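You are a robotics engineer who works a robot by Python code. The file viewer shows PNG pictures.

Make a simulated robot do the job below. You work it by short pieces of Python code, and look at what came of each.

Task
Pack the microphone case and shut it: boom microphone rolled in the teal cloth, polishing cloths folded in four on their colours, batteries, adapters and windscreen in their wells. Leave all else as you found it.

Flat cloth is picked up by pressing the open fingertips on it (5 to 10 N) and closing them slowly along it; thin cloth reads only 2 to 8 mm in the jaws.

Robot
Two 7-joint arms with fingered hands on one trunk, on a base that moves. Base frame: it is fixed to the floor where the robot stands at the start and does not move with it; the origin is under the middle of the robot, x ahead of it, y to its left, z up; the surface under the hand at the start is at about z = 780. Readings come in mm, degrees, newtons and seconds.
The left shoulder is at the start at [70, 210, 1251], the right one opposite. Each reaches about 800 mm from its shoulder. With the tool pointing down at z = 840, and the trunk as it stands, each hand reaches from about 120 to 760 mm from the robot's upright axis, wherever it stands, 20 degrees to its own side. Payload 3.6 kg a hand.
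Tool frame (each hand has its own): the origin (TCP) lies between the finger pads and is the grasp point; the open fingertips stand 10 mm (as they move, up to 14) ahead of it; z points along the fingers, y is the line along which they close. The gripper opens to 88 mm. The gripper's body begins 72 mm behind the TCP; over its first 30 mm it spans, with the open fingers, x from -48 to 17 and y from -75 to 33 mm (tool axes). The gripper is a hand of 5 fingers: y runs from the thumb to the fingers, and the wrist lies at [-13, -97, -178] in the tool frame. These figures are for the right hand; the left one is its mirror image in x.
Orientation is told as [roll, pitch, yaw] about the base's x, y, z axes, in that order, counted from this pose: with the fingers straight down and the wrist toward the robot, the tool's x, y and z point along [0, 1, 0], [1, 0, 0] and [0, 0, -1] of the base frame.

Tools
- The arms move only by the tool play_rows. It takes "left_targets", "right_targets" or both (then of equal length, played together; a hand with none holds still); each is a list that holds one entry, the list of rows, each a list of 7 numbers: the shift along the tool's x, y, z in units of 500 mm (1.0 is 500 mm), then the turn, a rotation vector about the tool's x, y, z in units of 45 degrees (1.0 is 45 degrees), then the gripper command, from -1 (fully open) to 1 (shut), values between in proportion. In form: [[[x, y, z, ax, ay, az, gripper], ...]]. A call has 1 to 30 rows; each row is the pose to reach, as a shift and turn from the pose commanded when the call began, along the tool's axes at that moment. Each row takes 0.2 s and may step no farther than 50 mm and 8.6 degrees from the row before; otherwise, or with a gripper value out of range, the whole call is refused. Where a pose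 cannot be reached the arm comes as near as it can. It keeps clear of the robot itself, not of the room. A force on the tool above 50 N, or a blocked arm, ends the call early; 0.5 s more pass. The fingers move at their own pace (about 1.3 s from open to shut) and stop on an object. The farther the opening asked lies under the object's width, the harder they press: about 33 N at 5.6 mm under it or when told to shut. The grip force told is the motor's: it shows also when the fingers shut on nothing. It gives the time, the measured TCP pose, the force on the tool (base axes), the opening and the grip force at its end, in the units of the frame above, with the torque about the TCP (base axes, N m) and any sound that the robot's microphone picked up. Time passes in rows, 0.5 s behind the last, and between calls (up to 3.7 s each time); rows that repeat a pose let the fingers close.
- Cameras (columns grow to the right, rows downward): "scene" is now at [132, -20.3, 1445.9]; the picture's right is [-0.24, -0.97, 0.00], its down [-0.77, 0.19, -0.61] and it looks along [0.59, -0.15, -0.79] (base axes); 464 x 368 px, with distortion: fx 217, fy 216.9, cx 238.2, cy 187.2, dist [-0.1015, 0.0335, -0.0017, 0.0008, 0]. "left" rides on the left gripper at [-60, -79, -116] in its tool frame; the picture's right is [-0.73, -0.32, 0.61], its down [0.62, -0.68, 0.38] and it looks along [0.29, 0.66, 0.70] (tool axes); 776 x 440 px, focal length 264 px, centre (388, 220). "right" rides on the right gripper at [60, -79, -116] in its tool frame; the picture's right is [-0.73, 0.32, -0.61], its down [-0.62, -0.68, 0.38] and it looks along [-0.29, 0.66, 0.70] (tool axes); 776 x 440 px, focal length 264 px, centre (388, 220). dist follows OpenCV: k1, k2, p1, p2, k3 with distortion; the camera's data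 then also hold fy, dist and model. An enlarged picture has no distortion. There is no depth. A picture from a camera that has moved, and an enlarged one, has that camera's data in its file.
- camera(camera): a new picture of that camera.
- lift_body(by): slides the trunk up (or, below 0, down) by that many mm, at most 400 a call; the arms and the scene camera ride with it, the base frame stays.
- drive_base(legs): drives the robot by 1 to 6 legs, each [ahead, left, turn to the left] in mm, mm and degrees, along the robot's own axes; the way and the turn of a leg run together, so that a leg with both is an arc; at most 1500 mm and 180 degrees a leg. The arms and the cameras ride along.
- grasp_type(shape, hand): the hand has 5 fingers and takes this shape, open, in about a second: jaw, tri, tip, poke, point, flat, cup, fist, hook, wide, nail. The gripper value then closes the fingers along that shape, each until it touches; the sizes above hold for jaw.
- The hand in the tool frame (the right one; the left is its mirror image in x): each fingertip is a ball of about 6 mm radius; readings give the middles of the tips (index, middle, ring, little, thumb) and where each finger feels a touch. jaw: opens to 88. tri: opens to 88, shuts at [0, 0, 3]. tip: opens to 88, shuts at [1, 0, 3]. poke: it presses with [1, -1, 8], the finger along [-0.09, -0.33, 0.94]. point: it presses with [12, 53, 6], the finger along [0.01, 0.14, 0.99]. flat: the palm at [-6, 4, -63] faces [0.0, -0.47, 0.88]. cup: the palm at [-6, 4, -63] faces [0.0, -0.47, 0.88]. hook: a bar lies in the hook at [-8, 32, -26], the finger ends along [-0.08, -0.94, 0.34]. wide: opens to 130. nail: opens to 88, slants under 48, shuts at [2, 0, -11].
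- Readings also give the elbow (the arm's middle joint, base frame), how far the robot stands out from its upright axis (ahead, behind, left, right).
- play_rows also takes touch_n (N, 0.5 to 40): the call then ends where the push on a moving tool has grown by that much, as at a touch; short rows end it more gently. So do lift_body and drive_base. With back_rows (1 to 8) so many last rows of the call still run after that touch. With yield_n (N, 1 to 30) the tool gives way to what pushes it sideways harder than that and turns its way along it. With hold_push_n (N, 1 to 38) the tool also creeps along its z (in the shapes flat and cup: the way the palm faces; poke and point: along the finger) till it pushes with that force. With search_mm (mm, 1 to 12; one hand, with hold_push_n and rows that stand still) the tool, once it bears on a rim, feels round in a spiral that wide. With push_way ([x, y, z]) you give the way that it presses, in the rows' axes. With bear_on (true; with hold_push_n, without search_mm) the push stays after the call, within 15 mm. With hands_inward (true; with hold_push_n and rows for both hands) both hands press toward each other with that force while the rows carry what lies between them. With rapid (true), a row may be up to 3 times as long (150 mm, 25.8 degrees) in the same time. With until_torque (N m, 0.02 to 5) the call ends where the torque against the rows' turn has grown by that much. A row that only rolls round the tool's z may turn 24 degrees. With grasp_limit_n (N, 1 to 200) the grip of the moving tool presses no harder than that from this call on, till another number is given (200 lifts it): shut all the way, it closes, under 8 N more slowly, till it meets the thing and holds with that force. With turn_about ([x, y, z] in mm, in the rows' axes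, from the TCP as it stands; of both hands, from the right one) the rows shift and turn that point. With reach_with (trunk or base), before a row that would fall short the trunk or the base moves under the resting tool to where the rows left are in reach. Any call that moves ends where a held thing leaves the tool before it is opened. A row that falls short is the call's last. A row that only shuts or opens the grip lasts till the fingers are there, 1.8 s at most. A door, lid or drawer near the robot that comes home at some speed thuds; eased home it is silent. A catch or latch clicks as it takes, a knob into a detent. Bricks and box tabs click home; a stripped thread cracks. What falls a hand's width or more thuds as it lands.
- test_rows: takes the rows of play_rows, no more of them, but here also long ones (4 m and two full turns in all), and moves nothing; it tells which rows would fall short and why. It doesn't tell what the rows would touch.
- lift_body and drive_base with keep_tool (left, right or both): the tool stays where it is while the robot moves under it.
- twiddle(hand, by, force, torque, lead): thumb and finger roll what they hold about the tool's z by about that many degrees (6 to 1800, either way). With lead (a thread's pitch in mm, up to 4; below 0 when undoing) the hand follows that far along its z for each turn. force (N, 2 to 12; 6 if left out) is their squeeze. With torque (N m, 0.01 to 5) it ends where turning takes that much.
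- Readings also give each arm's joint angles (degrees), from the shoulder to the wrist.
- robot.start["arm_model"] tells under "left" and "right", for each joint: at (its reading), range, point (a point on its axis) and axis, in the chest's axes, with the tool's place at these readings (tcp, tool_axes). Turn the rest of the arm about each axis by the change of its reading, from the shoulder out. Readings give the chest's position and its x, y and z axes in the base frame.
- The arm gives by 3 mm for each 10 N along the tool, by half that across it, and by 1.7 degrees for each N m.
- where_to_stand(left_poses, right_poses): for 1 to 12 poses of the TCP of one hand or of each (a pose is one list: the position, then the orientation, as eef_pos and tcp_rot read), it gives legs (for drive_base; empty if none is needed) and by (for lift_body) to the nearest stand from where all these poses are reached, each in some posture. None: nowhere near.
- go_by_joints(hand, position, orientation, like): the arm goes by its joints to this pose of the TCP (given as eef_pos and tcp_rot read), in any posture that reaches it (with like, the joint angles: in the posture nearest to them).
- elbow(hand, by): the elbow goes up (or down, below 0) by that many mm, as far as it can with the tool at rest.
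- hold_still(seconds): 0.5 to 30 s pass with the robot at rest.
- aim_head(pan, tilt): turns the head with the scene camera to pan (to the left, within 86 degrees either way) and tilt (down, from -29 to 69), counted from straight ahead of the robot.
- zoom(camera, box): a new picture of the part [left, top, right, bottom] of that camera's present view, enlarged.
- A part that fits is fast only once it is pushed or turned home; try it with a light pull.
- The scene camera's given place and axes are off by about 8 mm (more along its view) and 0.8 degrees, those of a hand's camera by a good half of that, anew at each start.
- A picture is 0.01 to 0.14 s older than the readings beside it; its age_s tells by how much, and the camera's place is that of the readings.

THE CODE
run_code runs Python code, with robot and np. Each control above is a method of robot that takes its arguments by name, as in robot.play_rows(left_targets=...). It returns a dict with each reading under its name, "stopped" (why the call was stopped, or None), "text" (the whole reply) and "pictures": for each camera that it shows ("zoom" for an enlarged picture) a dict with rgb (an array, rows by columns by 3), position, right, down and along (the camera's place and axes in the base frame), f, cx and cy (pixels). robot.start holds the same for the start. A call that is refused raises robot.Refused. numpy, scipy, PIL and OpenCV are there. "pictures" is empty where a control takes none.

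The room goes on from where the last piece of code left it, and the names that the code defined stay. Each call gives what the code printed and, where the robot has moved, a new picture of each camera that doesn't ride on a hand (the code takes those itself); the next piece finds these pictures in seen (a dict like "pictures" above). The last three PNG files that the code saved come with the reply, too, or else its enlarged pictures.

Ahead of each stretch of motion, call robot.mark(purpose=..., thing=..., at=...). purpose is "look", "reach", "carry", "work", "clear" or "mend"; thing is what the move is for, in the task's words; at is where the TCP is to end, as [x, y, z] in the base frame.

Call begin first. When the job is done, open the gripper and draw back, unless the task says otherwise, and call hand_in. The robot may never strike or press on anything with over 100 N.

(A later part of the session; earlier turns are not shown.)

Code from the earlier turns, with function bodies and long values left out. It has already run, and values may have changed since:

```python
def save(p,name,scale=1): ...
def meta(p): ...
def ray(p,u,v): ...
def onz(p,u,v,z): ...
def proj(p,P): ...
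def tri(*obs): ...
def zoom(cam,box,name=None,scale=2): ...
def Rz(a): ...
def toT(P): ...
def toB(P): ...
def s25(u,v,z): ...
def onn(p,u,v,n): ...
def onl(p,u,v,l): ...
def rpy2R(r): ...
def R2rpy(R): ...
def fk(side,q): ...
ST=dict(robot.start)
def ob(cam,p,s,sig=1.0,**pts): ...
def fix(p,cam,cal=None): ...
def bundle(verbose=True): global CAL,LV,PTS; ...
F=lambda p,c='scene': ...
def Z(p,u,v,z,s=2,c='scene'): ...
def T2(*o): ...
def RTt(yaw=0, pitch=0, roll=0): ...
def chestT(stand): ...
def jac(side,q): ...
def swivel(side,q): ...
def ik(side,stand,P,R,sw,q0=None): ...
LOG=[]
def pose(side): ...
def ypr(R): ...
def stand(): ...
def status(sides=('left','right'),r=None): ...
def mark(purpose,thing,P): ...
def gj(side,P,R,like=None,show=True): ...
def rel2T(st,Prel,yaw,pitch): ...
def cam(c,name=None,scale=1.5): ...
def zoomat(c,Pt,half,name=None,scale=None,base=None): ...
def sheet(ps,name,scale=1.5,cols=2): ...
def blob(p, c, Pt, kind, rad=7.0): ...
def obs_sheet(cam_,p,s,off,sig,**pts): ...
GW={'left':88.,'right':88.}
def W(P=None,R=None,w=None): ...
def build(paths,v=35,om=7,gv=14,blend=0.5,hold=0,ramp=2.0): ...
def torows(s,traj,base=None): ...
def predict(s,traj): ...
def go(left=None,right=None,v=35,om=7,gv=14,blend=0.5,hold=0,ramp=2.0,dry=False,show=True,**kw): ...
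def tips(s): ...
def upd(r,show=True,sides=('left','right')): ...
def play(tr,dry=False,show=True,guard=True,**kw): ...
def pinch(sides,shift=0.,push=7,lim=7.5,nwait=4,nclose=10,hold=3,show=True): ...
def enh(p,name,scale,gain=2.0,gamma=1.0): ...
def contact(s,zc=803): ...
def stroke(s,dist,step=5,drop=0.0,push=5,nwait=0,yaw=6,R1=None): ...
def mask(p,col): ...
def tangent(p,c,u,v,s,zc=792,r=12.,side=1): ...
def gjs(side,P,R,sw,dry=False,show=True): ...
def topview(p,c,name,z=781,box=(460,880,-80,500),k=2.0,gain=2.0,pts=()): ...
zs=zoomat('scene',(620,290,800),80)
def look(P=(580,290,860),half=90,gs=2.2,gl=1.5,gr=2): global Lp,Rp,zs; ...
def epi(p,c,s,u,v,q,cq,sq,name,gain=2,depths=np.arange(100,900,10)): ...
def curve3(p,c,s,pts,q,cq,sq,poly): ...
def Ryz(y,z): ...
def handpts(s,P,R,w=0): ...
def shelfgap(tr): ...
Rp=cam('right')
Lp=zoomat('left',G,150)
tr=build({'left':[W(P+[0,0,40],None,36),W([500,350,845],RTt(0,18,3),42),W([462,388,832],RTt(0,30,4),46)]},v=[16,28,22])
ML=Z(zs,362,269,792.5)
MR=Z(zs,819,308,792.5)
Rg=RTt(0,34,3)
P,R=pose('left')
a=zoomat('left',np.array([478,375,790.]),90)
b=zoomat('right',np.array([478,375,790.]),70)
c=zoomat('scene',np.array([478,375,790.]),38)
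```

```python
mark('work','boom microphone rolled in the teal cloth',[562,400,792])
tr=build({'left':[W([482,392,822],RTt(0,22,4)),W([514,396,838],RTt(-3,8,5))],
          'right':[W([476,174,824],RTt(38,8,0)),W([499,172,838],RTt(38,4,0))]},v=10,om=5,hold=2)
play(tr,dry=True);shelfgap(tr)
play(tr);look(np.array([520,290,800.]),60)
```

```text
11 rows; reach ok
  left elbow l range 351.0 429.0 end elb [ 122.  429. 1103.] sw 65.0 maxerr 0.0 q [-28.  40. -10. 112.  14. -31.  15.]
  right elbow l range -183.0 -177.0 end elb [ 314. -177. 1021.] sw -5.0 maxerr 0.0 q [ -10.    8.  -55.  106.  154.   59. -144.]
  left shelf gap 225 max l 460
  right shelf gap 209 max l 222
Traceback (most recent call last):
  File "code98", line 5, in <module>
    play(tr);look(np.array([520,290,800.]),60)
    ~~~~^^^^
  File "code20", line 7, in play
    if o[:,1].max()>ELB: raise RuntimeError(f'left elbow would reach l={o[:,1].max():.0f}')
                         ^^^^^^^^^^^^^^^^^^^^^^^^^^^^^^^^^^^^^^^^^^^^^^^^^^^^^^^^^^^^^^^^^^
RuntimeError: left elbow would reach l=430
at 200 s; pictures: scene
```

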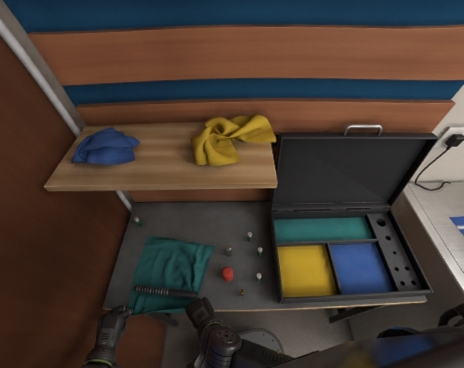

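```python
def trial(s,tr,sw):
    q0=list(ST[s+'_joint angles']);q=np.array(q0,float);cur=swivel(s,q);c,Rc_=chestT(stand());p0,R0_,pts=fk(s,q);E0=c+Rc_@pts[3]
    for x in np.linspace(cur,sw,6)[1:]: q,e,E,s_=ik(s,stand(),c+Rc_@p0,Rc_@R0_,x,q)
    ST[s+'_joint angles']=q
    try: o=predict(s,tr)
    finally: ST[s+'_joint angles']=q0
    print(s,'sw',sw,'dz',round(E[2]-E0[2]),'q0',q.round(),'| elb l',o[:,1].min().round(),o[:,1].max().round(),'end',o[-1,:3].round(),'err',o[:,4].max().round(1),'q',o[-1,5:].round(),'q5max',abs(o[:,9]).max().round(),'q6max',abs(o[:,10]).max().round())
tr=build({'left':[W([482,392,822],RTt(0,22,4)),W([514,396,838],RTt(-3,8,5)),W([555,400,828],RTt(-3,0,5)),W([566,402,792],RTt(-3,-6,5))],
          'right':[W([476,174,824],RTt(38,8,0)),W([499,172,838],RTt(38,4,0)),W([537,172,828],RTt(38,0,0)),W([548,170,792],RTt(38,-4,0))]},v=10,om=5,hold=2)
for sw in (78,60,50,40,30): trial('left',tr['left'],sw)
for sw in (-16,0,15,30): trial('right',tr['right'],sw)
shelfgap(tr)
```

```text
left sw 78 dz 0 q0 [-37.  24.  -3.  92.   4.  19.  12.] | elb l 351.0 441.0 end [ 214.  433. 1074.] err 0.0 q [ -5.  37. -23.  96.  22. -46.  10.] q5max 22.0 q6max 46.0
left sw 60 dz -17 q0 [-37.  12.   9.  92. -41.  23.  47.] | elb l 297.0 508.0 end [ 253.  495. 1127.] err 0.0 q [ 11.  52. -52.  96.  19. -39.  37.] q5max 42.0 q6max 39.0
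left sw 50 dz -25 q0 [-35.   5.  16.  92. -58.  29.  58.] | elb l 266.0 519.0 end [ 265.  504. 1138.] err 0.0 q [ 16.  54. -60.  96.  18. -38.  43.] q5max 66.0 q6max 38.0
left sw 40 dz -32 q0 [-33.  -2.  23.  92. -70.  36.  64.] | elb l 234.0 299.0 end [ 228.  279. 1019.] err 0.1 q [  -9.    3.   12.   96. -163.   59.  147.] q5max 163.0 q6max 59.0
left sw 30 dz -38 q0 [-30.  -8.  31.  92. -79.  43.  67.] | elb l 206.0 269.0 end [ 233.  269. 1019.] err 0.0 q [  -8.    1.   14.   96. -164.   60.  144.] q5max 164.0 q6max 61.0
right sw -16 dz 0 q0 [ -16.    8.  -56.   98.  138.   46. -133.] | elb l -183.0 -129.0 end [ 324. -129. 1020.] err 0.0 q [  -7.   -1.  -42.   92.  164.   56. -160.] q5max 164.0 q6max 61.0
right sw 0 dz -4 q0 [  -5.   13.  -69.   98.  141.   54. -120.] | elb l -197.0 -130.0 end [ 325. -130. 1020.] err 0.0 q [  -7.   -1.  -42.   92.  164.   56. -159.] q5max 164.0 q6max 64.0
right sw 15 dz 0 q0 [   6.   16.  -82.   98.  144.   61. -110.] | elb l -199.0 -129.0 end [ 325. -129. 1020.] err 0.0 q [  -7.   -1.  -42.   92.  164.   56. -160.] q5max 164.0 q6max 68.0
right sw 30 dz 11 q0 [ 17.  16. -95.  98. 149.  68. -99.] | elb l -194.0 -130.0 end [ 326. -130. 1020.] err 0.0 q [  -7.   -1.  -42.   92.  164.   56. -159.] q5max 164.0 q6max 71.0
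  left shelf gap 171 max l 464
  right shelf gap 170 max l 222
at 200 s; pictures: none, as the robot has not moved
```

```python
tr=build({'left':[W([480,391,818],RTt(0,25,4)),W([503,395,836],RTt(-2,15,5))],
          'right':[W([474,174,821],RTt(38,8,0)),W([490,172,836],RTt(38,6,0))]},v=10,om=5,hold=2)
o=predict('left',tr['left']);print(o[-1].round())
if o[:,1].max()<420:
    play(tr,guard=False);look(np.array([520,290,800.]),60)
    tr=build({'left':[W([525,398,840],RTt(-3,8,5)),W([555,400,828],RTt(-3,0,5)),W([566,402,792],RTt(-3,-6,5))]},v=10,om=5,hold=2)
    for sw in (60,50,40,30): trial('left',tr['left'],sw)
```

```text
[  97.  405. 1101.   66.    0.  -34.   36.   -6.  111.    9.  -20.   15.]
  extra {'left_mean force': [-0.33, -1.97, -0.14], 'right_mean force': [0.66, 1.59, -0.22]}
 t=202.4 L P [503.7 392.9 835. ] ypr [-2.1 15.1  4.9] w 0.0 gf 9.8 F [ 0.8 -2.3 -0.3] elb [  96.  401. 1102.] sw 66 q [-34, 35, -6, 111, 9, -20, 15]
 t=202.4 R P [490.2 172.4 836.2] ypr [38.2  6.   0. ] w 0.0 gf 19.9 F [ 0.2  2.6 -0.6] elb [ 309. -186. 1020.] sw -6 q [-10, 9, -57, 106, 150, 57, -140]
left sw 60 dz -10 q0 [-35.  30.  -2. 111.  19. -21.   1.] | elb l 386.0 408.0 end [ 206.  403. 1056.] err 0.0 q [ -8.  31. -14.  96.  22. -49.  -0.] q5max 22.0 q6max 49.0
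left sw 50 dz -25 q0 [-34.  22.   4. 111.  31. -25. -18.] | elb l 347.0 355.0 end [ 206.  354. 1035.] err 0.0 q [-10.  20.  -3.  96.  21. -53. -14.] q5max 31.0 q6max 53.0
left sw 40 dz -38 q0 [-33.  14.  10. 111.  39. -30. -33.] | elb l 307.0 315.0 end [ 213.  315. 1024.] err 0.0 q [-10.  11.   5.  96.  19. -56. -24.] q5max 38.0 q6max 57.0
left sw 30 dz -49 q0 [-32.   7.  15. 111.  44. -36. -45.] | elb l 270.0 284.0 end [ 225.  284. 1019.] err 0.0 q [ -9.   4.  11.  96.  18. -59. -32.] q5max 42.0 q6max 59.0
at 202 s; pictures: scene, l.png, s.png, r.png
```

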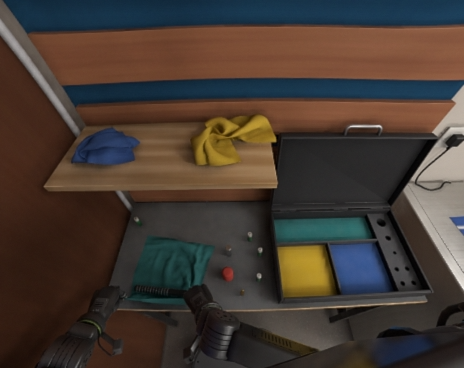

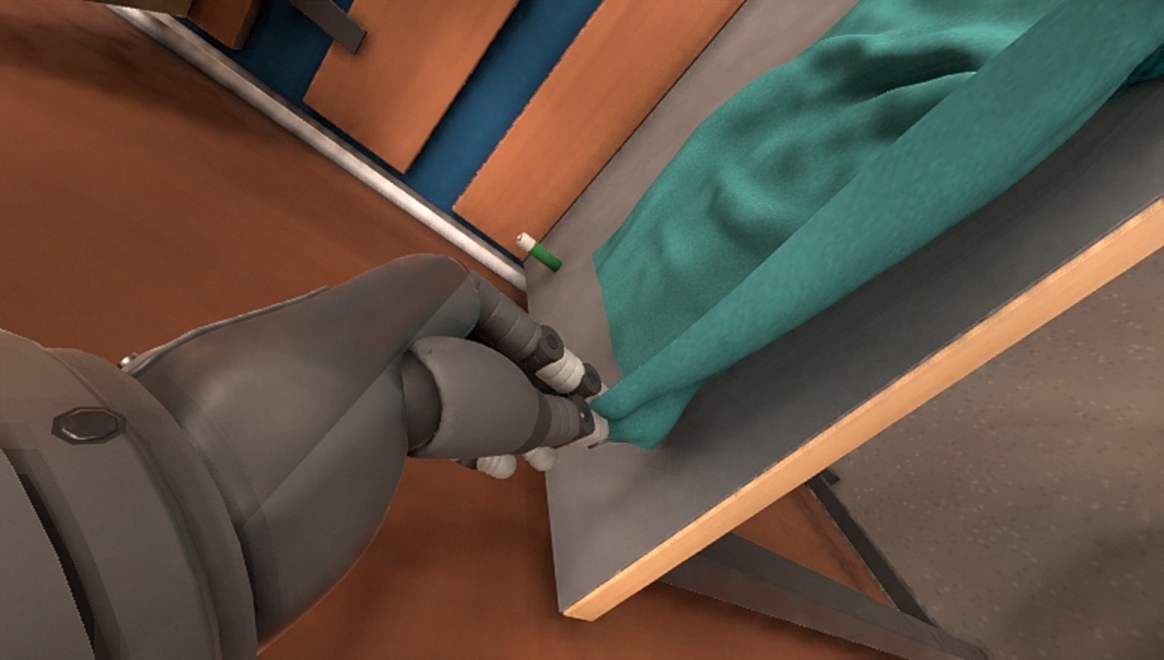

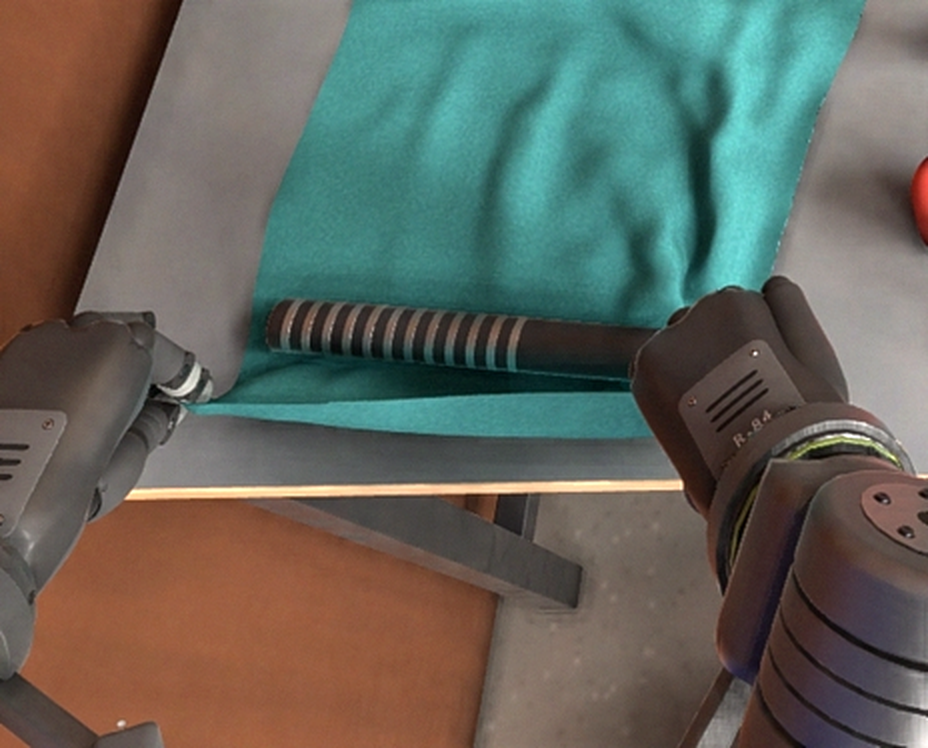

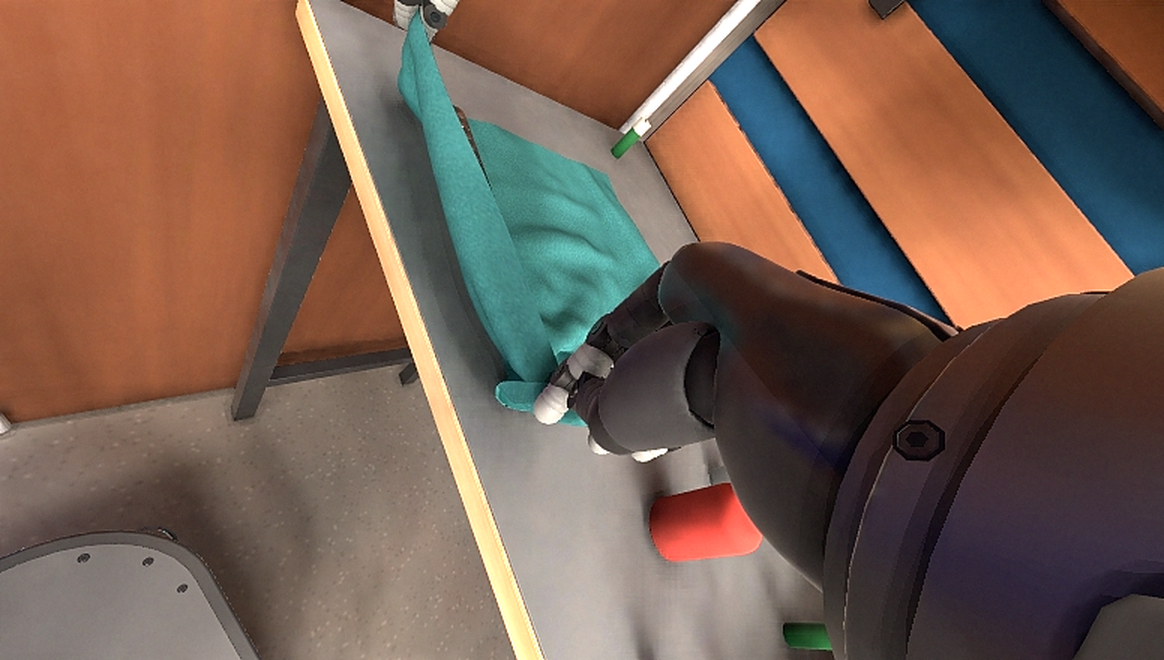

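```python
upd(robot.elbow(hand='left',by=-22),sides=('left',))
tr=build({'left':[W([530,396,841],RTt(-3,8,5)),W([558,397,830],RTt(-3,1,5)),W([570,397.5,815],RTt(-3,-4,5))],
          'right':[W([513,173.5,841],RTt(38,3,0)),W([540,174,830],RTt(38,0,0)),W([551,174.5,815],RTt(38,-3,0))]},v=10,om=5,hold=2)
play(tr);look(np.array([550,290,800.]),60)
```

```text
t=203.4 L P [503.8 393.3 835.4] ypr [-2.1 15.2  4.9] w 0.0 gf 10.1 F [-0.1 -2.5 -1.5] elb [  90.  364. 1084.] sw 56 q [-35, 27, 1, 111, 25, -23, -8]
  extra {'left_mean force': [-1.0, -2.81, -0.04], 'right_mean force': [1.48, 2.46, 0.16]}
 t=206.0 L P [570.3 399.9 813.7] ypr [-3.  -4.4  4.9] w 0.0 gf 9.9 F [-0.7 -3.4  2. ] elb [ 197.  380. 1046.] sw 38 q [-11, 26, -8, 101, 22, -53, -5]
 t=206.0 R P [552.  174.5 813.9] ypr [38.2 -3.   0.2] w 0.0 gf 19.3 F [ 0.2  4.4 -1.2] elb [ 325. -131. 1019.] sw -8 q [-7, -1, -42, 96, 164, 59, -161]
at 209 s; pictures: scene, l.png, s.png, r.png
```

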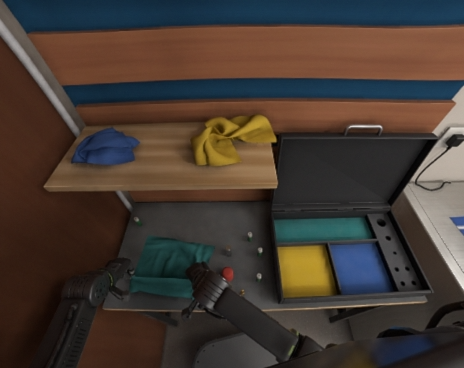

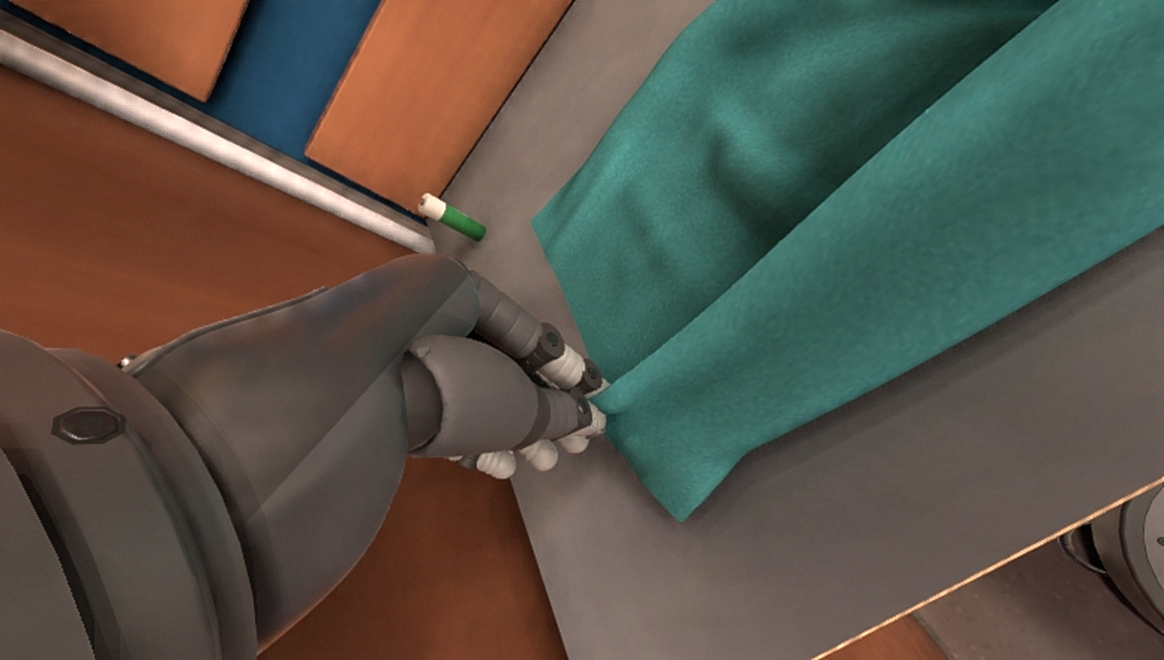

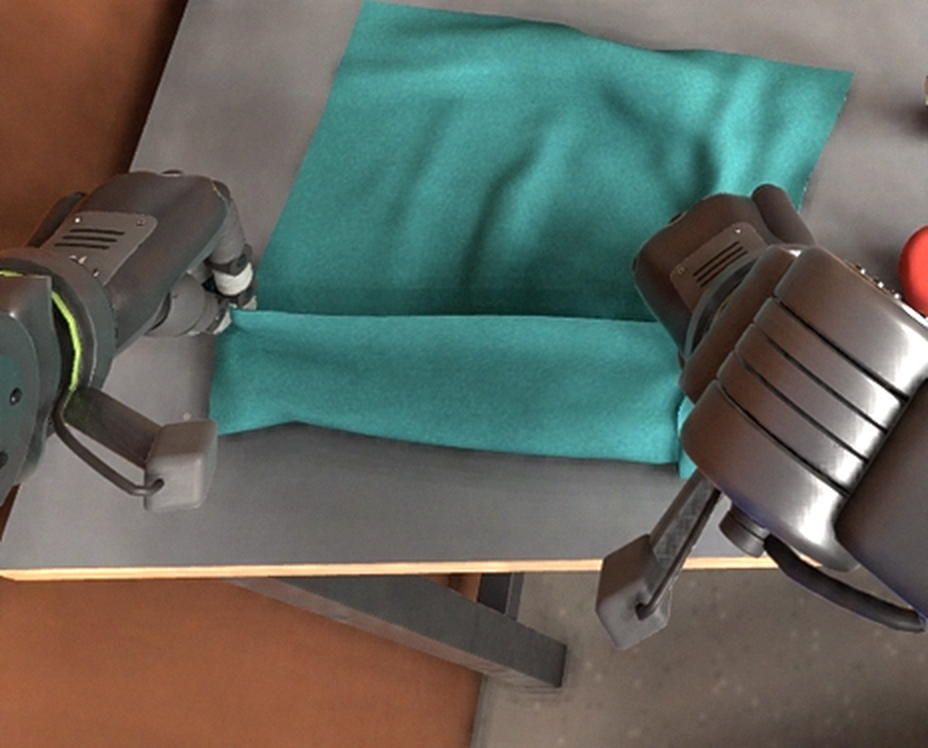

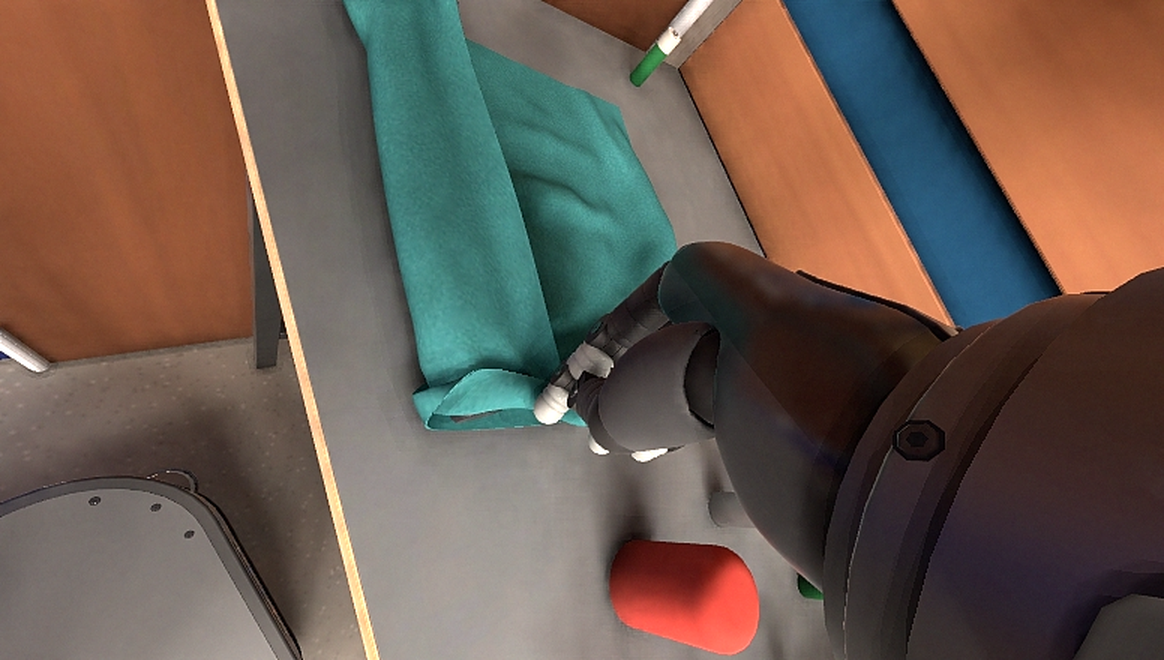

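```python
for uv in [(212,433),(295,423),(380,436),(450,449),(560,461),(675,464),(682,477)]: print(uv,Z(zs,*uv,793).round())
print(curve3(zs,'scene',2,[(260,310),(350,314),(450,315),(550,318),(650,321)],Lp,'left',1.5,[(600,395),(700,310),(800,222),(930,108),(1058,0)]).round(1))
print(curve3(zs,'scene',2,[(350,314),(450,315),(550,318),(650,321)],Rp,'right',1.5,[(458,0),(470,55),(500,150),(530,260),(557,360)]).round(1))
print(tips('left').round(),tips('right').round())
a=zoomat('right',np.array([525,190,795.]),90);enh(a,'a.png',1.5,2.2)
b=zoomat('left',np.array([545,390,795.]),100);enh(b,'b.png',1.5,1.8)
```

```text
(212, 433) [522. 401. 793.]
(295, 423) [526. 367. 793.]
(380, 436) [520. 329. 793.]
(450, 449) [515. 299. 793.]
(560, 461) [510. 251. 793.]
(675, 464) [508. 203. 793.]
(682, 477) [503. 199. 793.]
[[564.1 381.9 821.6   0.1]
 [562.1 343.2 821.    0.1]
 [561.5 300.9 819.2   0.1]
 [560.2 258.4 817.5   0.1]
 [568.6 222.4 793.1   7.4]]
[[563.5 345.3 815.8   0.1]
 [563.2 303.  813.4   0.2]
 [562.4 260.7 809.6   0.3]
 [561.7 218.4 805.3   0.1]]
[[574. 392. 808.]
 [570. 410. 812.]
 [571. 423. 816.]
 [573. 434. 827.]
 [572. 400. 811.]] [[546. 174. 814.]
 [562. 170. 810.]
 [566. 155. 814.]
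 [575. 148. 825.]
 [563. 179. 818.]]
at 210 s; pictures: a.png, b.png
```

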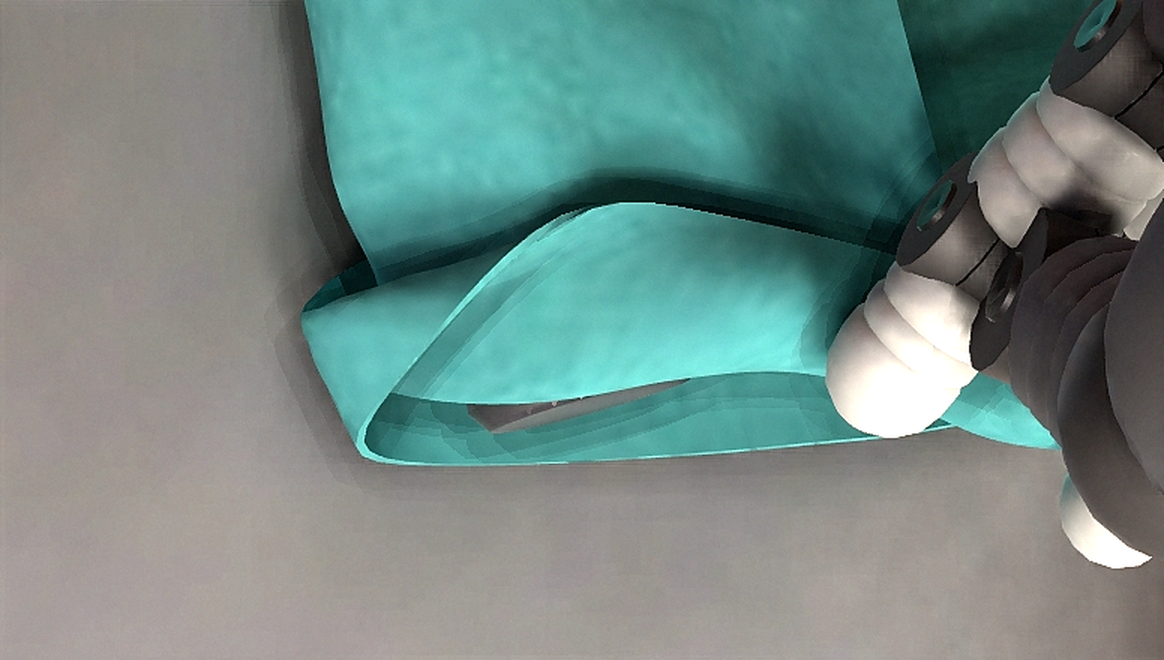

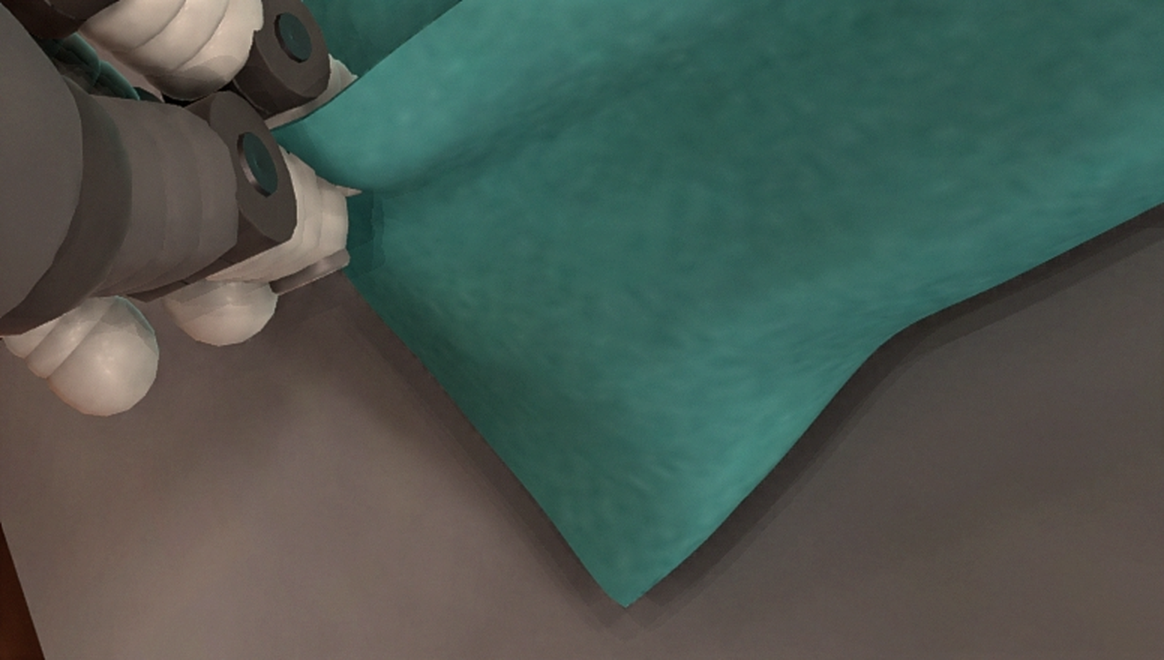

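```python
PLs,RLs=pose('left');PRs,RRs=pose('right')
tr=build({'left':[W([567,399.5,802]),W([562,399.5,795.5]),W([553,399,794.5])],
          'right':[W([548,174.5,801]),W([541,174.5,794]),W([531,174.5,793])]},v=5,om=5,hold=2)
play(tr);look(np.array([550,290,800.]),60)
```

```text
extra {'left_mean force': [-0.17, -3.43, 0.78], 'right_mean force': [1.66, 1.76, 1.71]}
 t=212.6 L P [554.1 397.1 795. ] ypr [-2.9 -4.2  4.9] w 0.0 gf 10.2 F [-0.8 -3.   1.1] elb [ 185.  375. 1046.] sw 40 q [-14, 26, -8, 99, 21, -49, -6]
 t=212.6 R P [531.1 174.8 794. ] ypr [38.2 -3.   0.1] w 0.0 gf 20.3 F [0.3 2.8 3.1] elb [ 356. -157. 1016.] sw 3 q [-2, 6, -54, 93, 164, 58, -146]
at 213 s; pictures: scene, l.png, s.png, r.png
```

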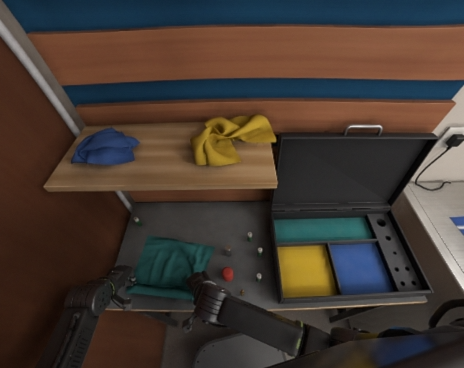

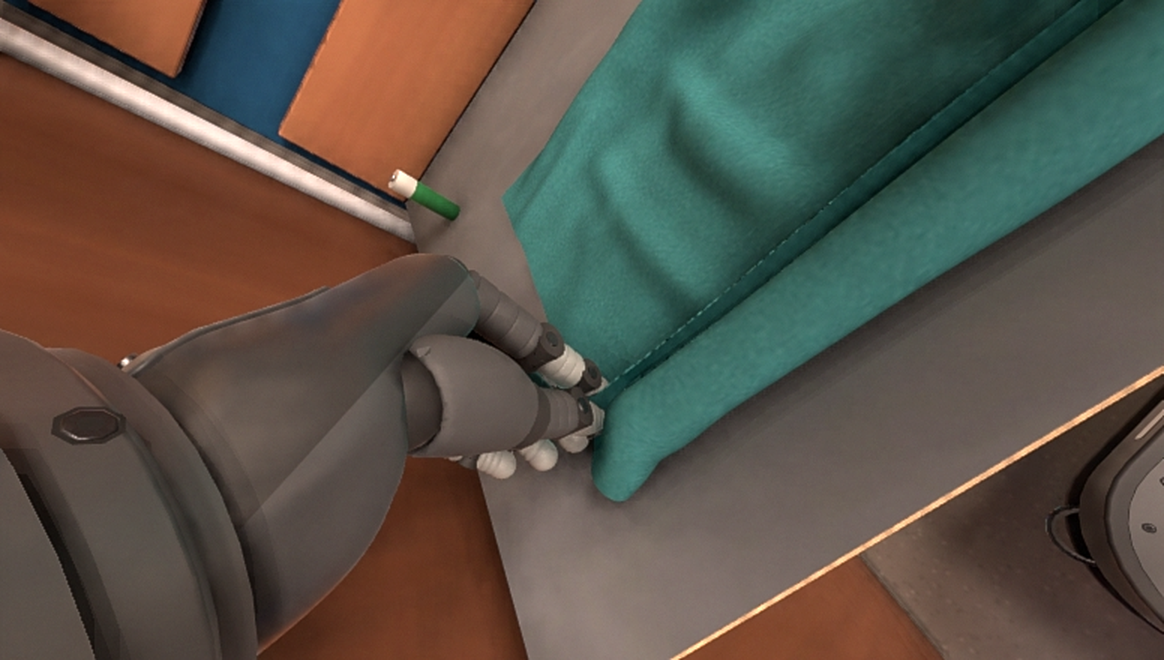

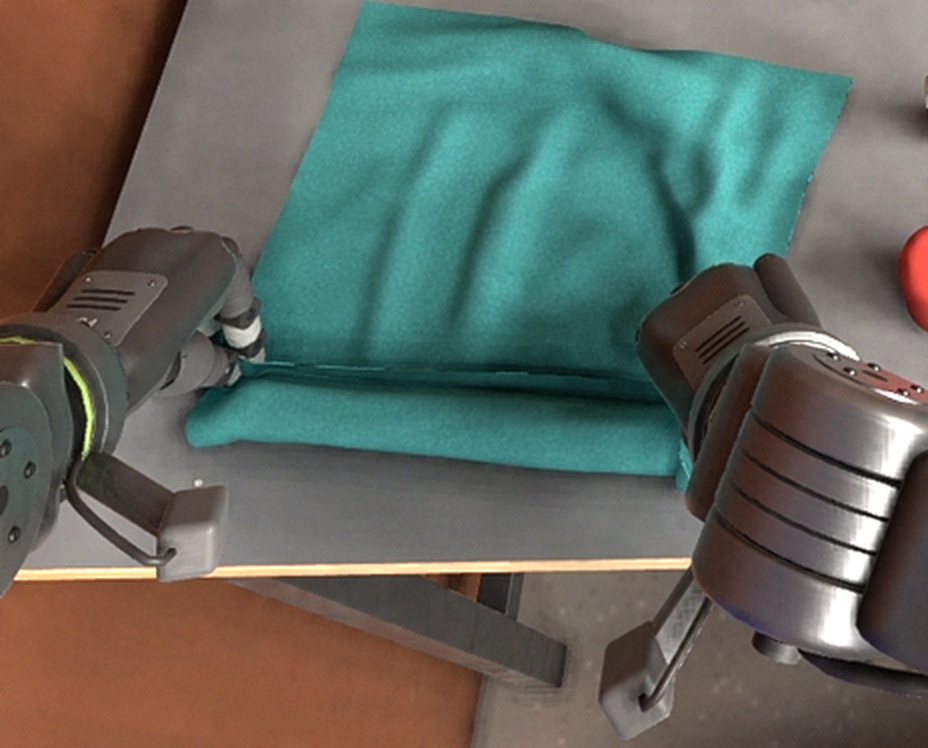

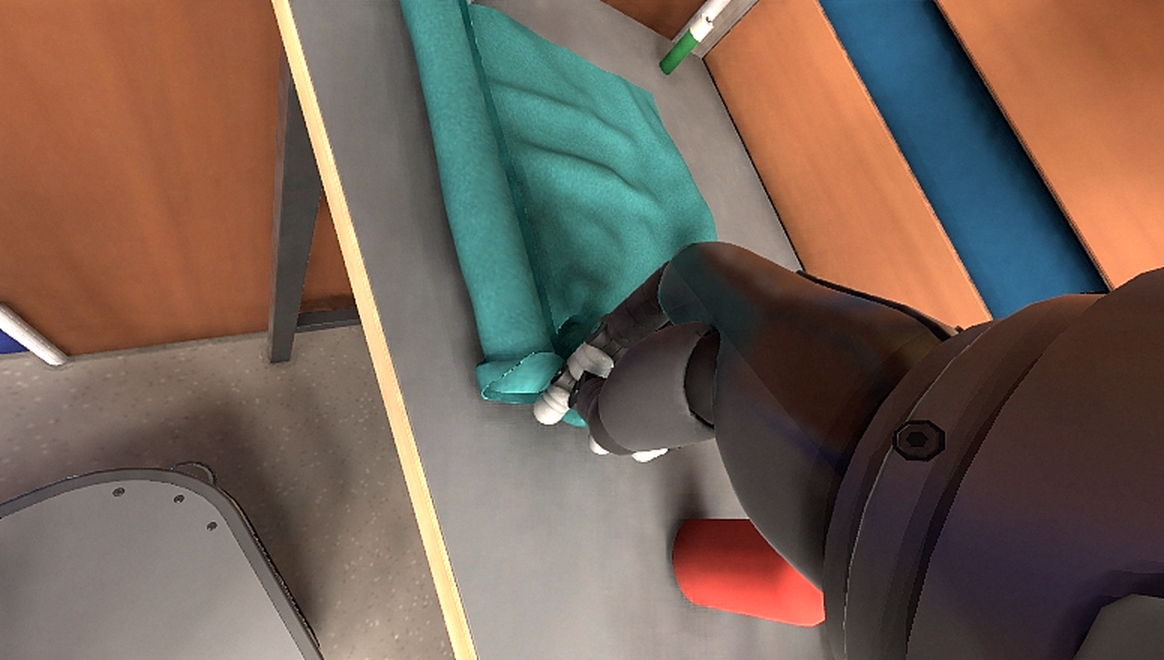

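```python
print(curve3(zs,'scene',2,[(280,364),(350,366),(450,369),(550,374),(640,380)],Lp,'left',1.5,[(607,385),(700,310),(830,202),(950,105),(1078,0)]).round(1))
print(curve3(zs,'scene',2,[(350,366),(450,369),(550,374),(640,380)],Rp,'right',1.5,[(466,0),(482,75),(515,180),(540,270),(557,335)]).round(1))
print([k for k in ST])
for i,r in enumerate(LOG):
    if 'left_fingertips' in r and r['left_fingertips'][1][1]>70:
        P=toT(r['left_eef_pos']);print(i,round(r['time'],1) if 'time' in r else '',P.round(1),np.round(r['left_tcp_rot']),toT(r['left_wrist_force']).round(1),r.get('left_touch'),r['stopped'])
        ft=r['left_fingertips']
print(ft)
```

```text
[[545.9 373.3 807.5   0. ]
 [545.8 345.  803.    0.3]
 [544.6 302.7 800.    0.1]
 [542.9 260.2 796.5   0.1]
 [546.2 225.5 781.3   5.4]]
[[548.3 349.1 793.    0.2]
 [547.  306.2 790.3   0.1]
 [544.7 262.4 789.    0. ]
 [542.2 223.4 787.2   0.3]]
['stopped', 'text', 'time_s', 'left_eef_pos', 'left_tcp_rot', 'left_wrist_force', 'left_torque', 'left_gripper_width', 'left_finger_force', 'left_shape', 'left_fingertips', 'left_joint angles', 'left_elbow', 'right_eef_pos', 'right_tcp_rot', 'right_wrist_force', 'right_torque', 'right_gripper_width', 'right_finger_force', 'right_shape', 'right_fingertips', 'right_joint angles', 'right_elbow', 'trunk travel left (down, up)', 'robot x, y, heading', 'stands out', 'chest position', 'chest axes', 'head pan, tilt', 'pictures', 'arm_model', "left joints allow a turn about the tool's z of", 'stopped in row 7 (left hand)', 'left_mean force', 'right_mean force', 'stopped in row 6 (left hand)', "right joints allow a turn about the tool's z of", 'stopped in row 3 (right hand)', 'stopped in row 3 (left hand)']
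28  [521.2 300.3 851.3] [  0. -15. -13.] [-0.1  0.5  0.3] None None
29  [504.9 284.4 768.5] [ -0. -27. -13.] [-0.9  0.   0.1] None None
30  [552.9 289.5 750.5] [ -1. -28. -13.] [-2.5  0.5  8.4] [None, None, None, None, [-25.2, 25.4, -47.8]] None
31  [508.6 285.9 751. ] [ -1. -27. -13.] [ 1.  -0.2  4.3] [None, None, None, [45.6, 61.1, -26.9], None] None
32  [535.5 298.9 833.1] [  0. -12. -17.] [-0.6  0.8  1. ] None None
[[-10.0, 80.6, -20.4], [9.1, 88.8, -15.7], [28.2, 82.2, -20.1], [45.5, 64.3, -30.7], [-33.5, 48.1, -39.5]]
at 213 s; pictures: none, as the robot has not moved
```

```python
mark('clear','teal cloth',[545,395,850])
PLs,RLs=pose('left');PRs,RRs=pose('right')
play({'left':[(PLs+[2,-2,0],RLs,8),(PLs+[4,-2,0.5],RLs,16),(PLs+[4,-2,0.5],RLs,16)],
      'right':[(PRs+[0,1,0.5],RRs,8),(PRs+[0,1,1.5],RRs,16),(PRs+[0,1,1.5],RRs,18)]},show=False)
go(left=[W(PLs+[6,6,12],None,20),W(PLs+[4,4,55],RTt(-3,3,5),24)],right=[W(PRs+[2,-8,13],None,24),W(PRs+[-4,-10,58],RTt(38,3,0),28)],v=[7,18])
look(np.array([550,290,800.]),60)
```

```text
t=217.8 L P [556.7 403.4 848.8] ypr [-2.9  2.6  5. ] w 23.6 gf 0.2 F [-0.2 -0.7 -0.8] elb [ 165.  385. 1056.] sw 43 q [-18, 28, -3, 110, 23, -48, -5]
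 t=217.8 R P [527.6 163.  850.8] ypr [37.8  2.5 -0.1] w 25.1 gf 0.1 F [ 0. -1.  1.] elb [ 346. -185. 1020.] sw 4 q [-4, 11, -55, 108, 161, 63, -144]
at 218 s; pictures: scene, l.png, s.png, r.png
```

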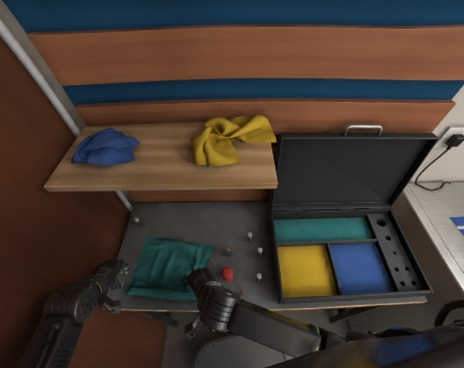

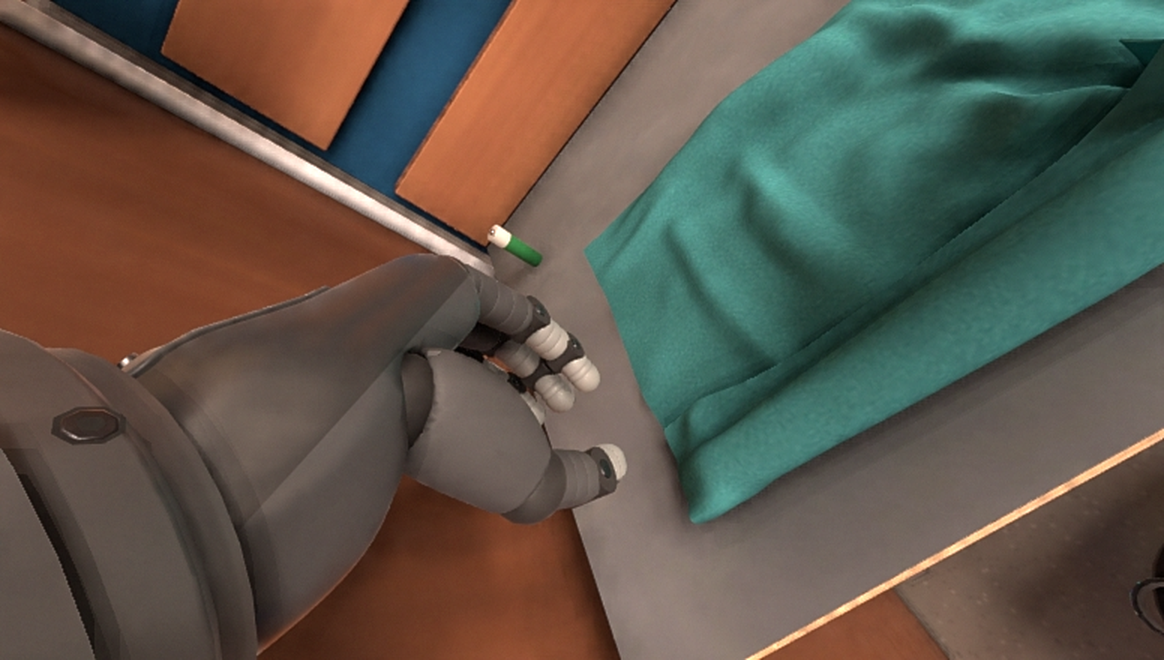

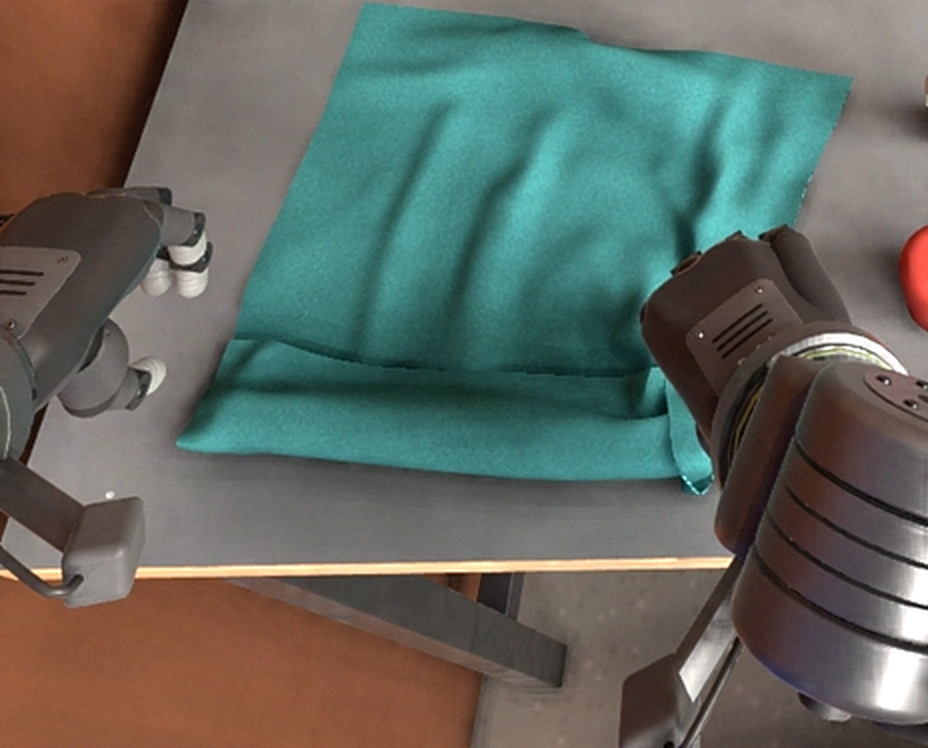

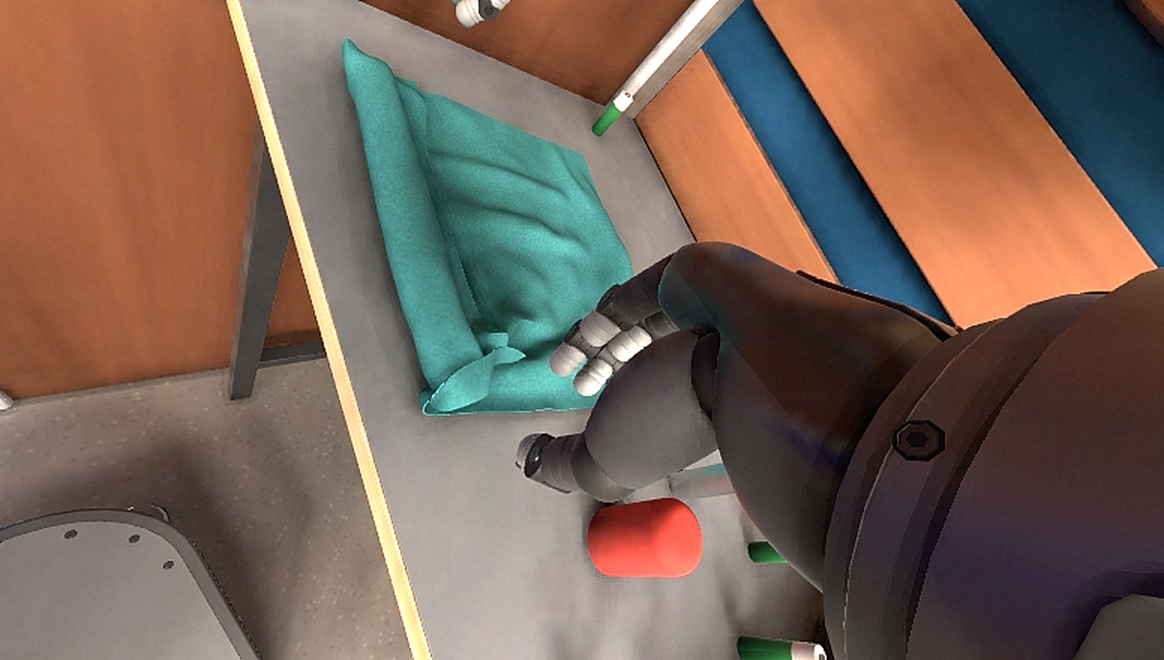

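```python
a=zoomat('right',np.array([525,215,795.]),110);enh(a,'a.png',1.5,2.2)
b=zoomat('left',np.array([545,360,795.]),150);enh(b,'b.png',1.5,1.8)
topview(zs,'scene','t.png',z=790,box=(470,750,110,440),k=3,gain=2.4)
for uv in [(180,445),(290,457),(400,470),(500,478),(600,480),(680,477)]: print(uv,Z(zs,*uv,793).round())
for uv in [(230,340),(380,367),(500,372),(630,377)]: print('lip',uv,Z(zs,*uv,785).round())
```

```text
(180, 445) [518. 414. 793.]
(290, 457) [513. 366. 793.]
(400, 470) [507. 318. 793.]
(500, 478) [504. 275. 793.]
(600, 480) [502. 233. 793.]
(680, 477) [503. 200. 793.]
lip (230, 340) [562. 409. 785.]
lip (380, 367) [550. 339. 785.]
lip (500, 372) [547. 286. 785.]
lip (630, 377) [544. 229. 785.]
at 218 s; pictures: a.png, b.png, t.png
```

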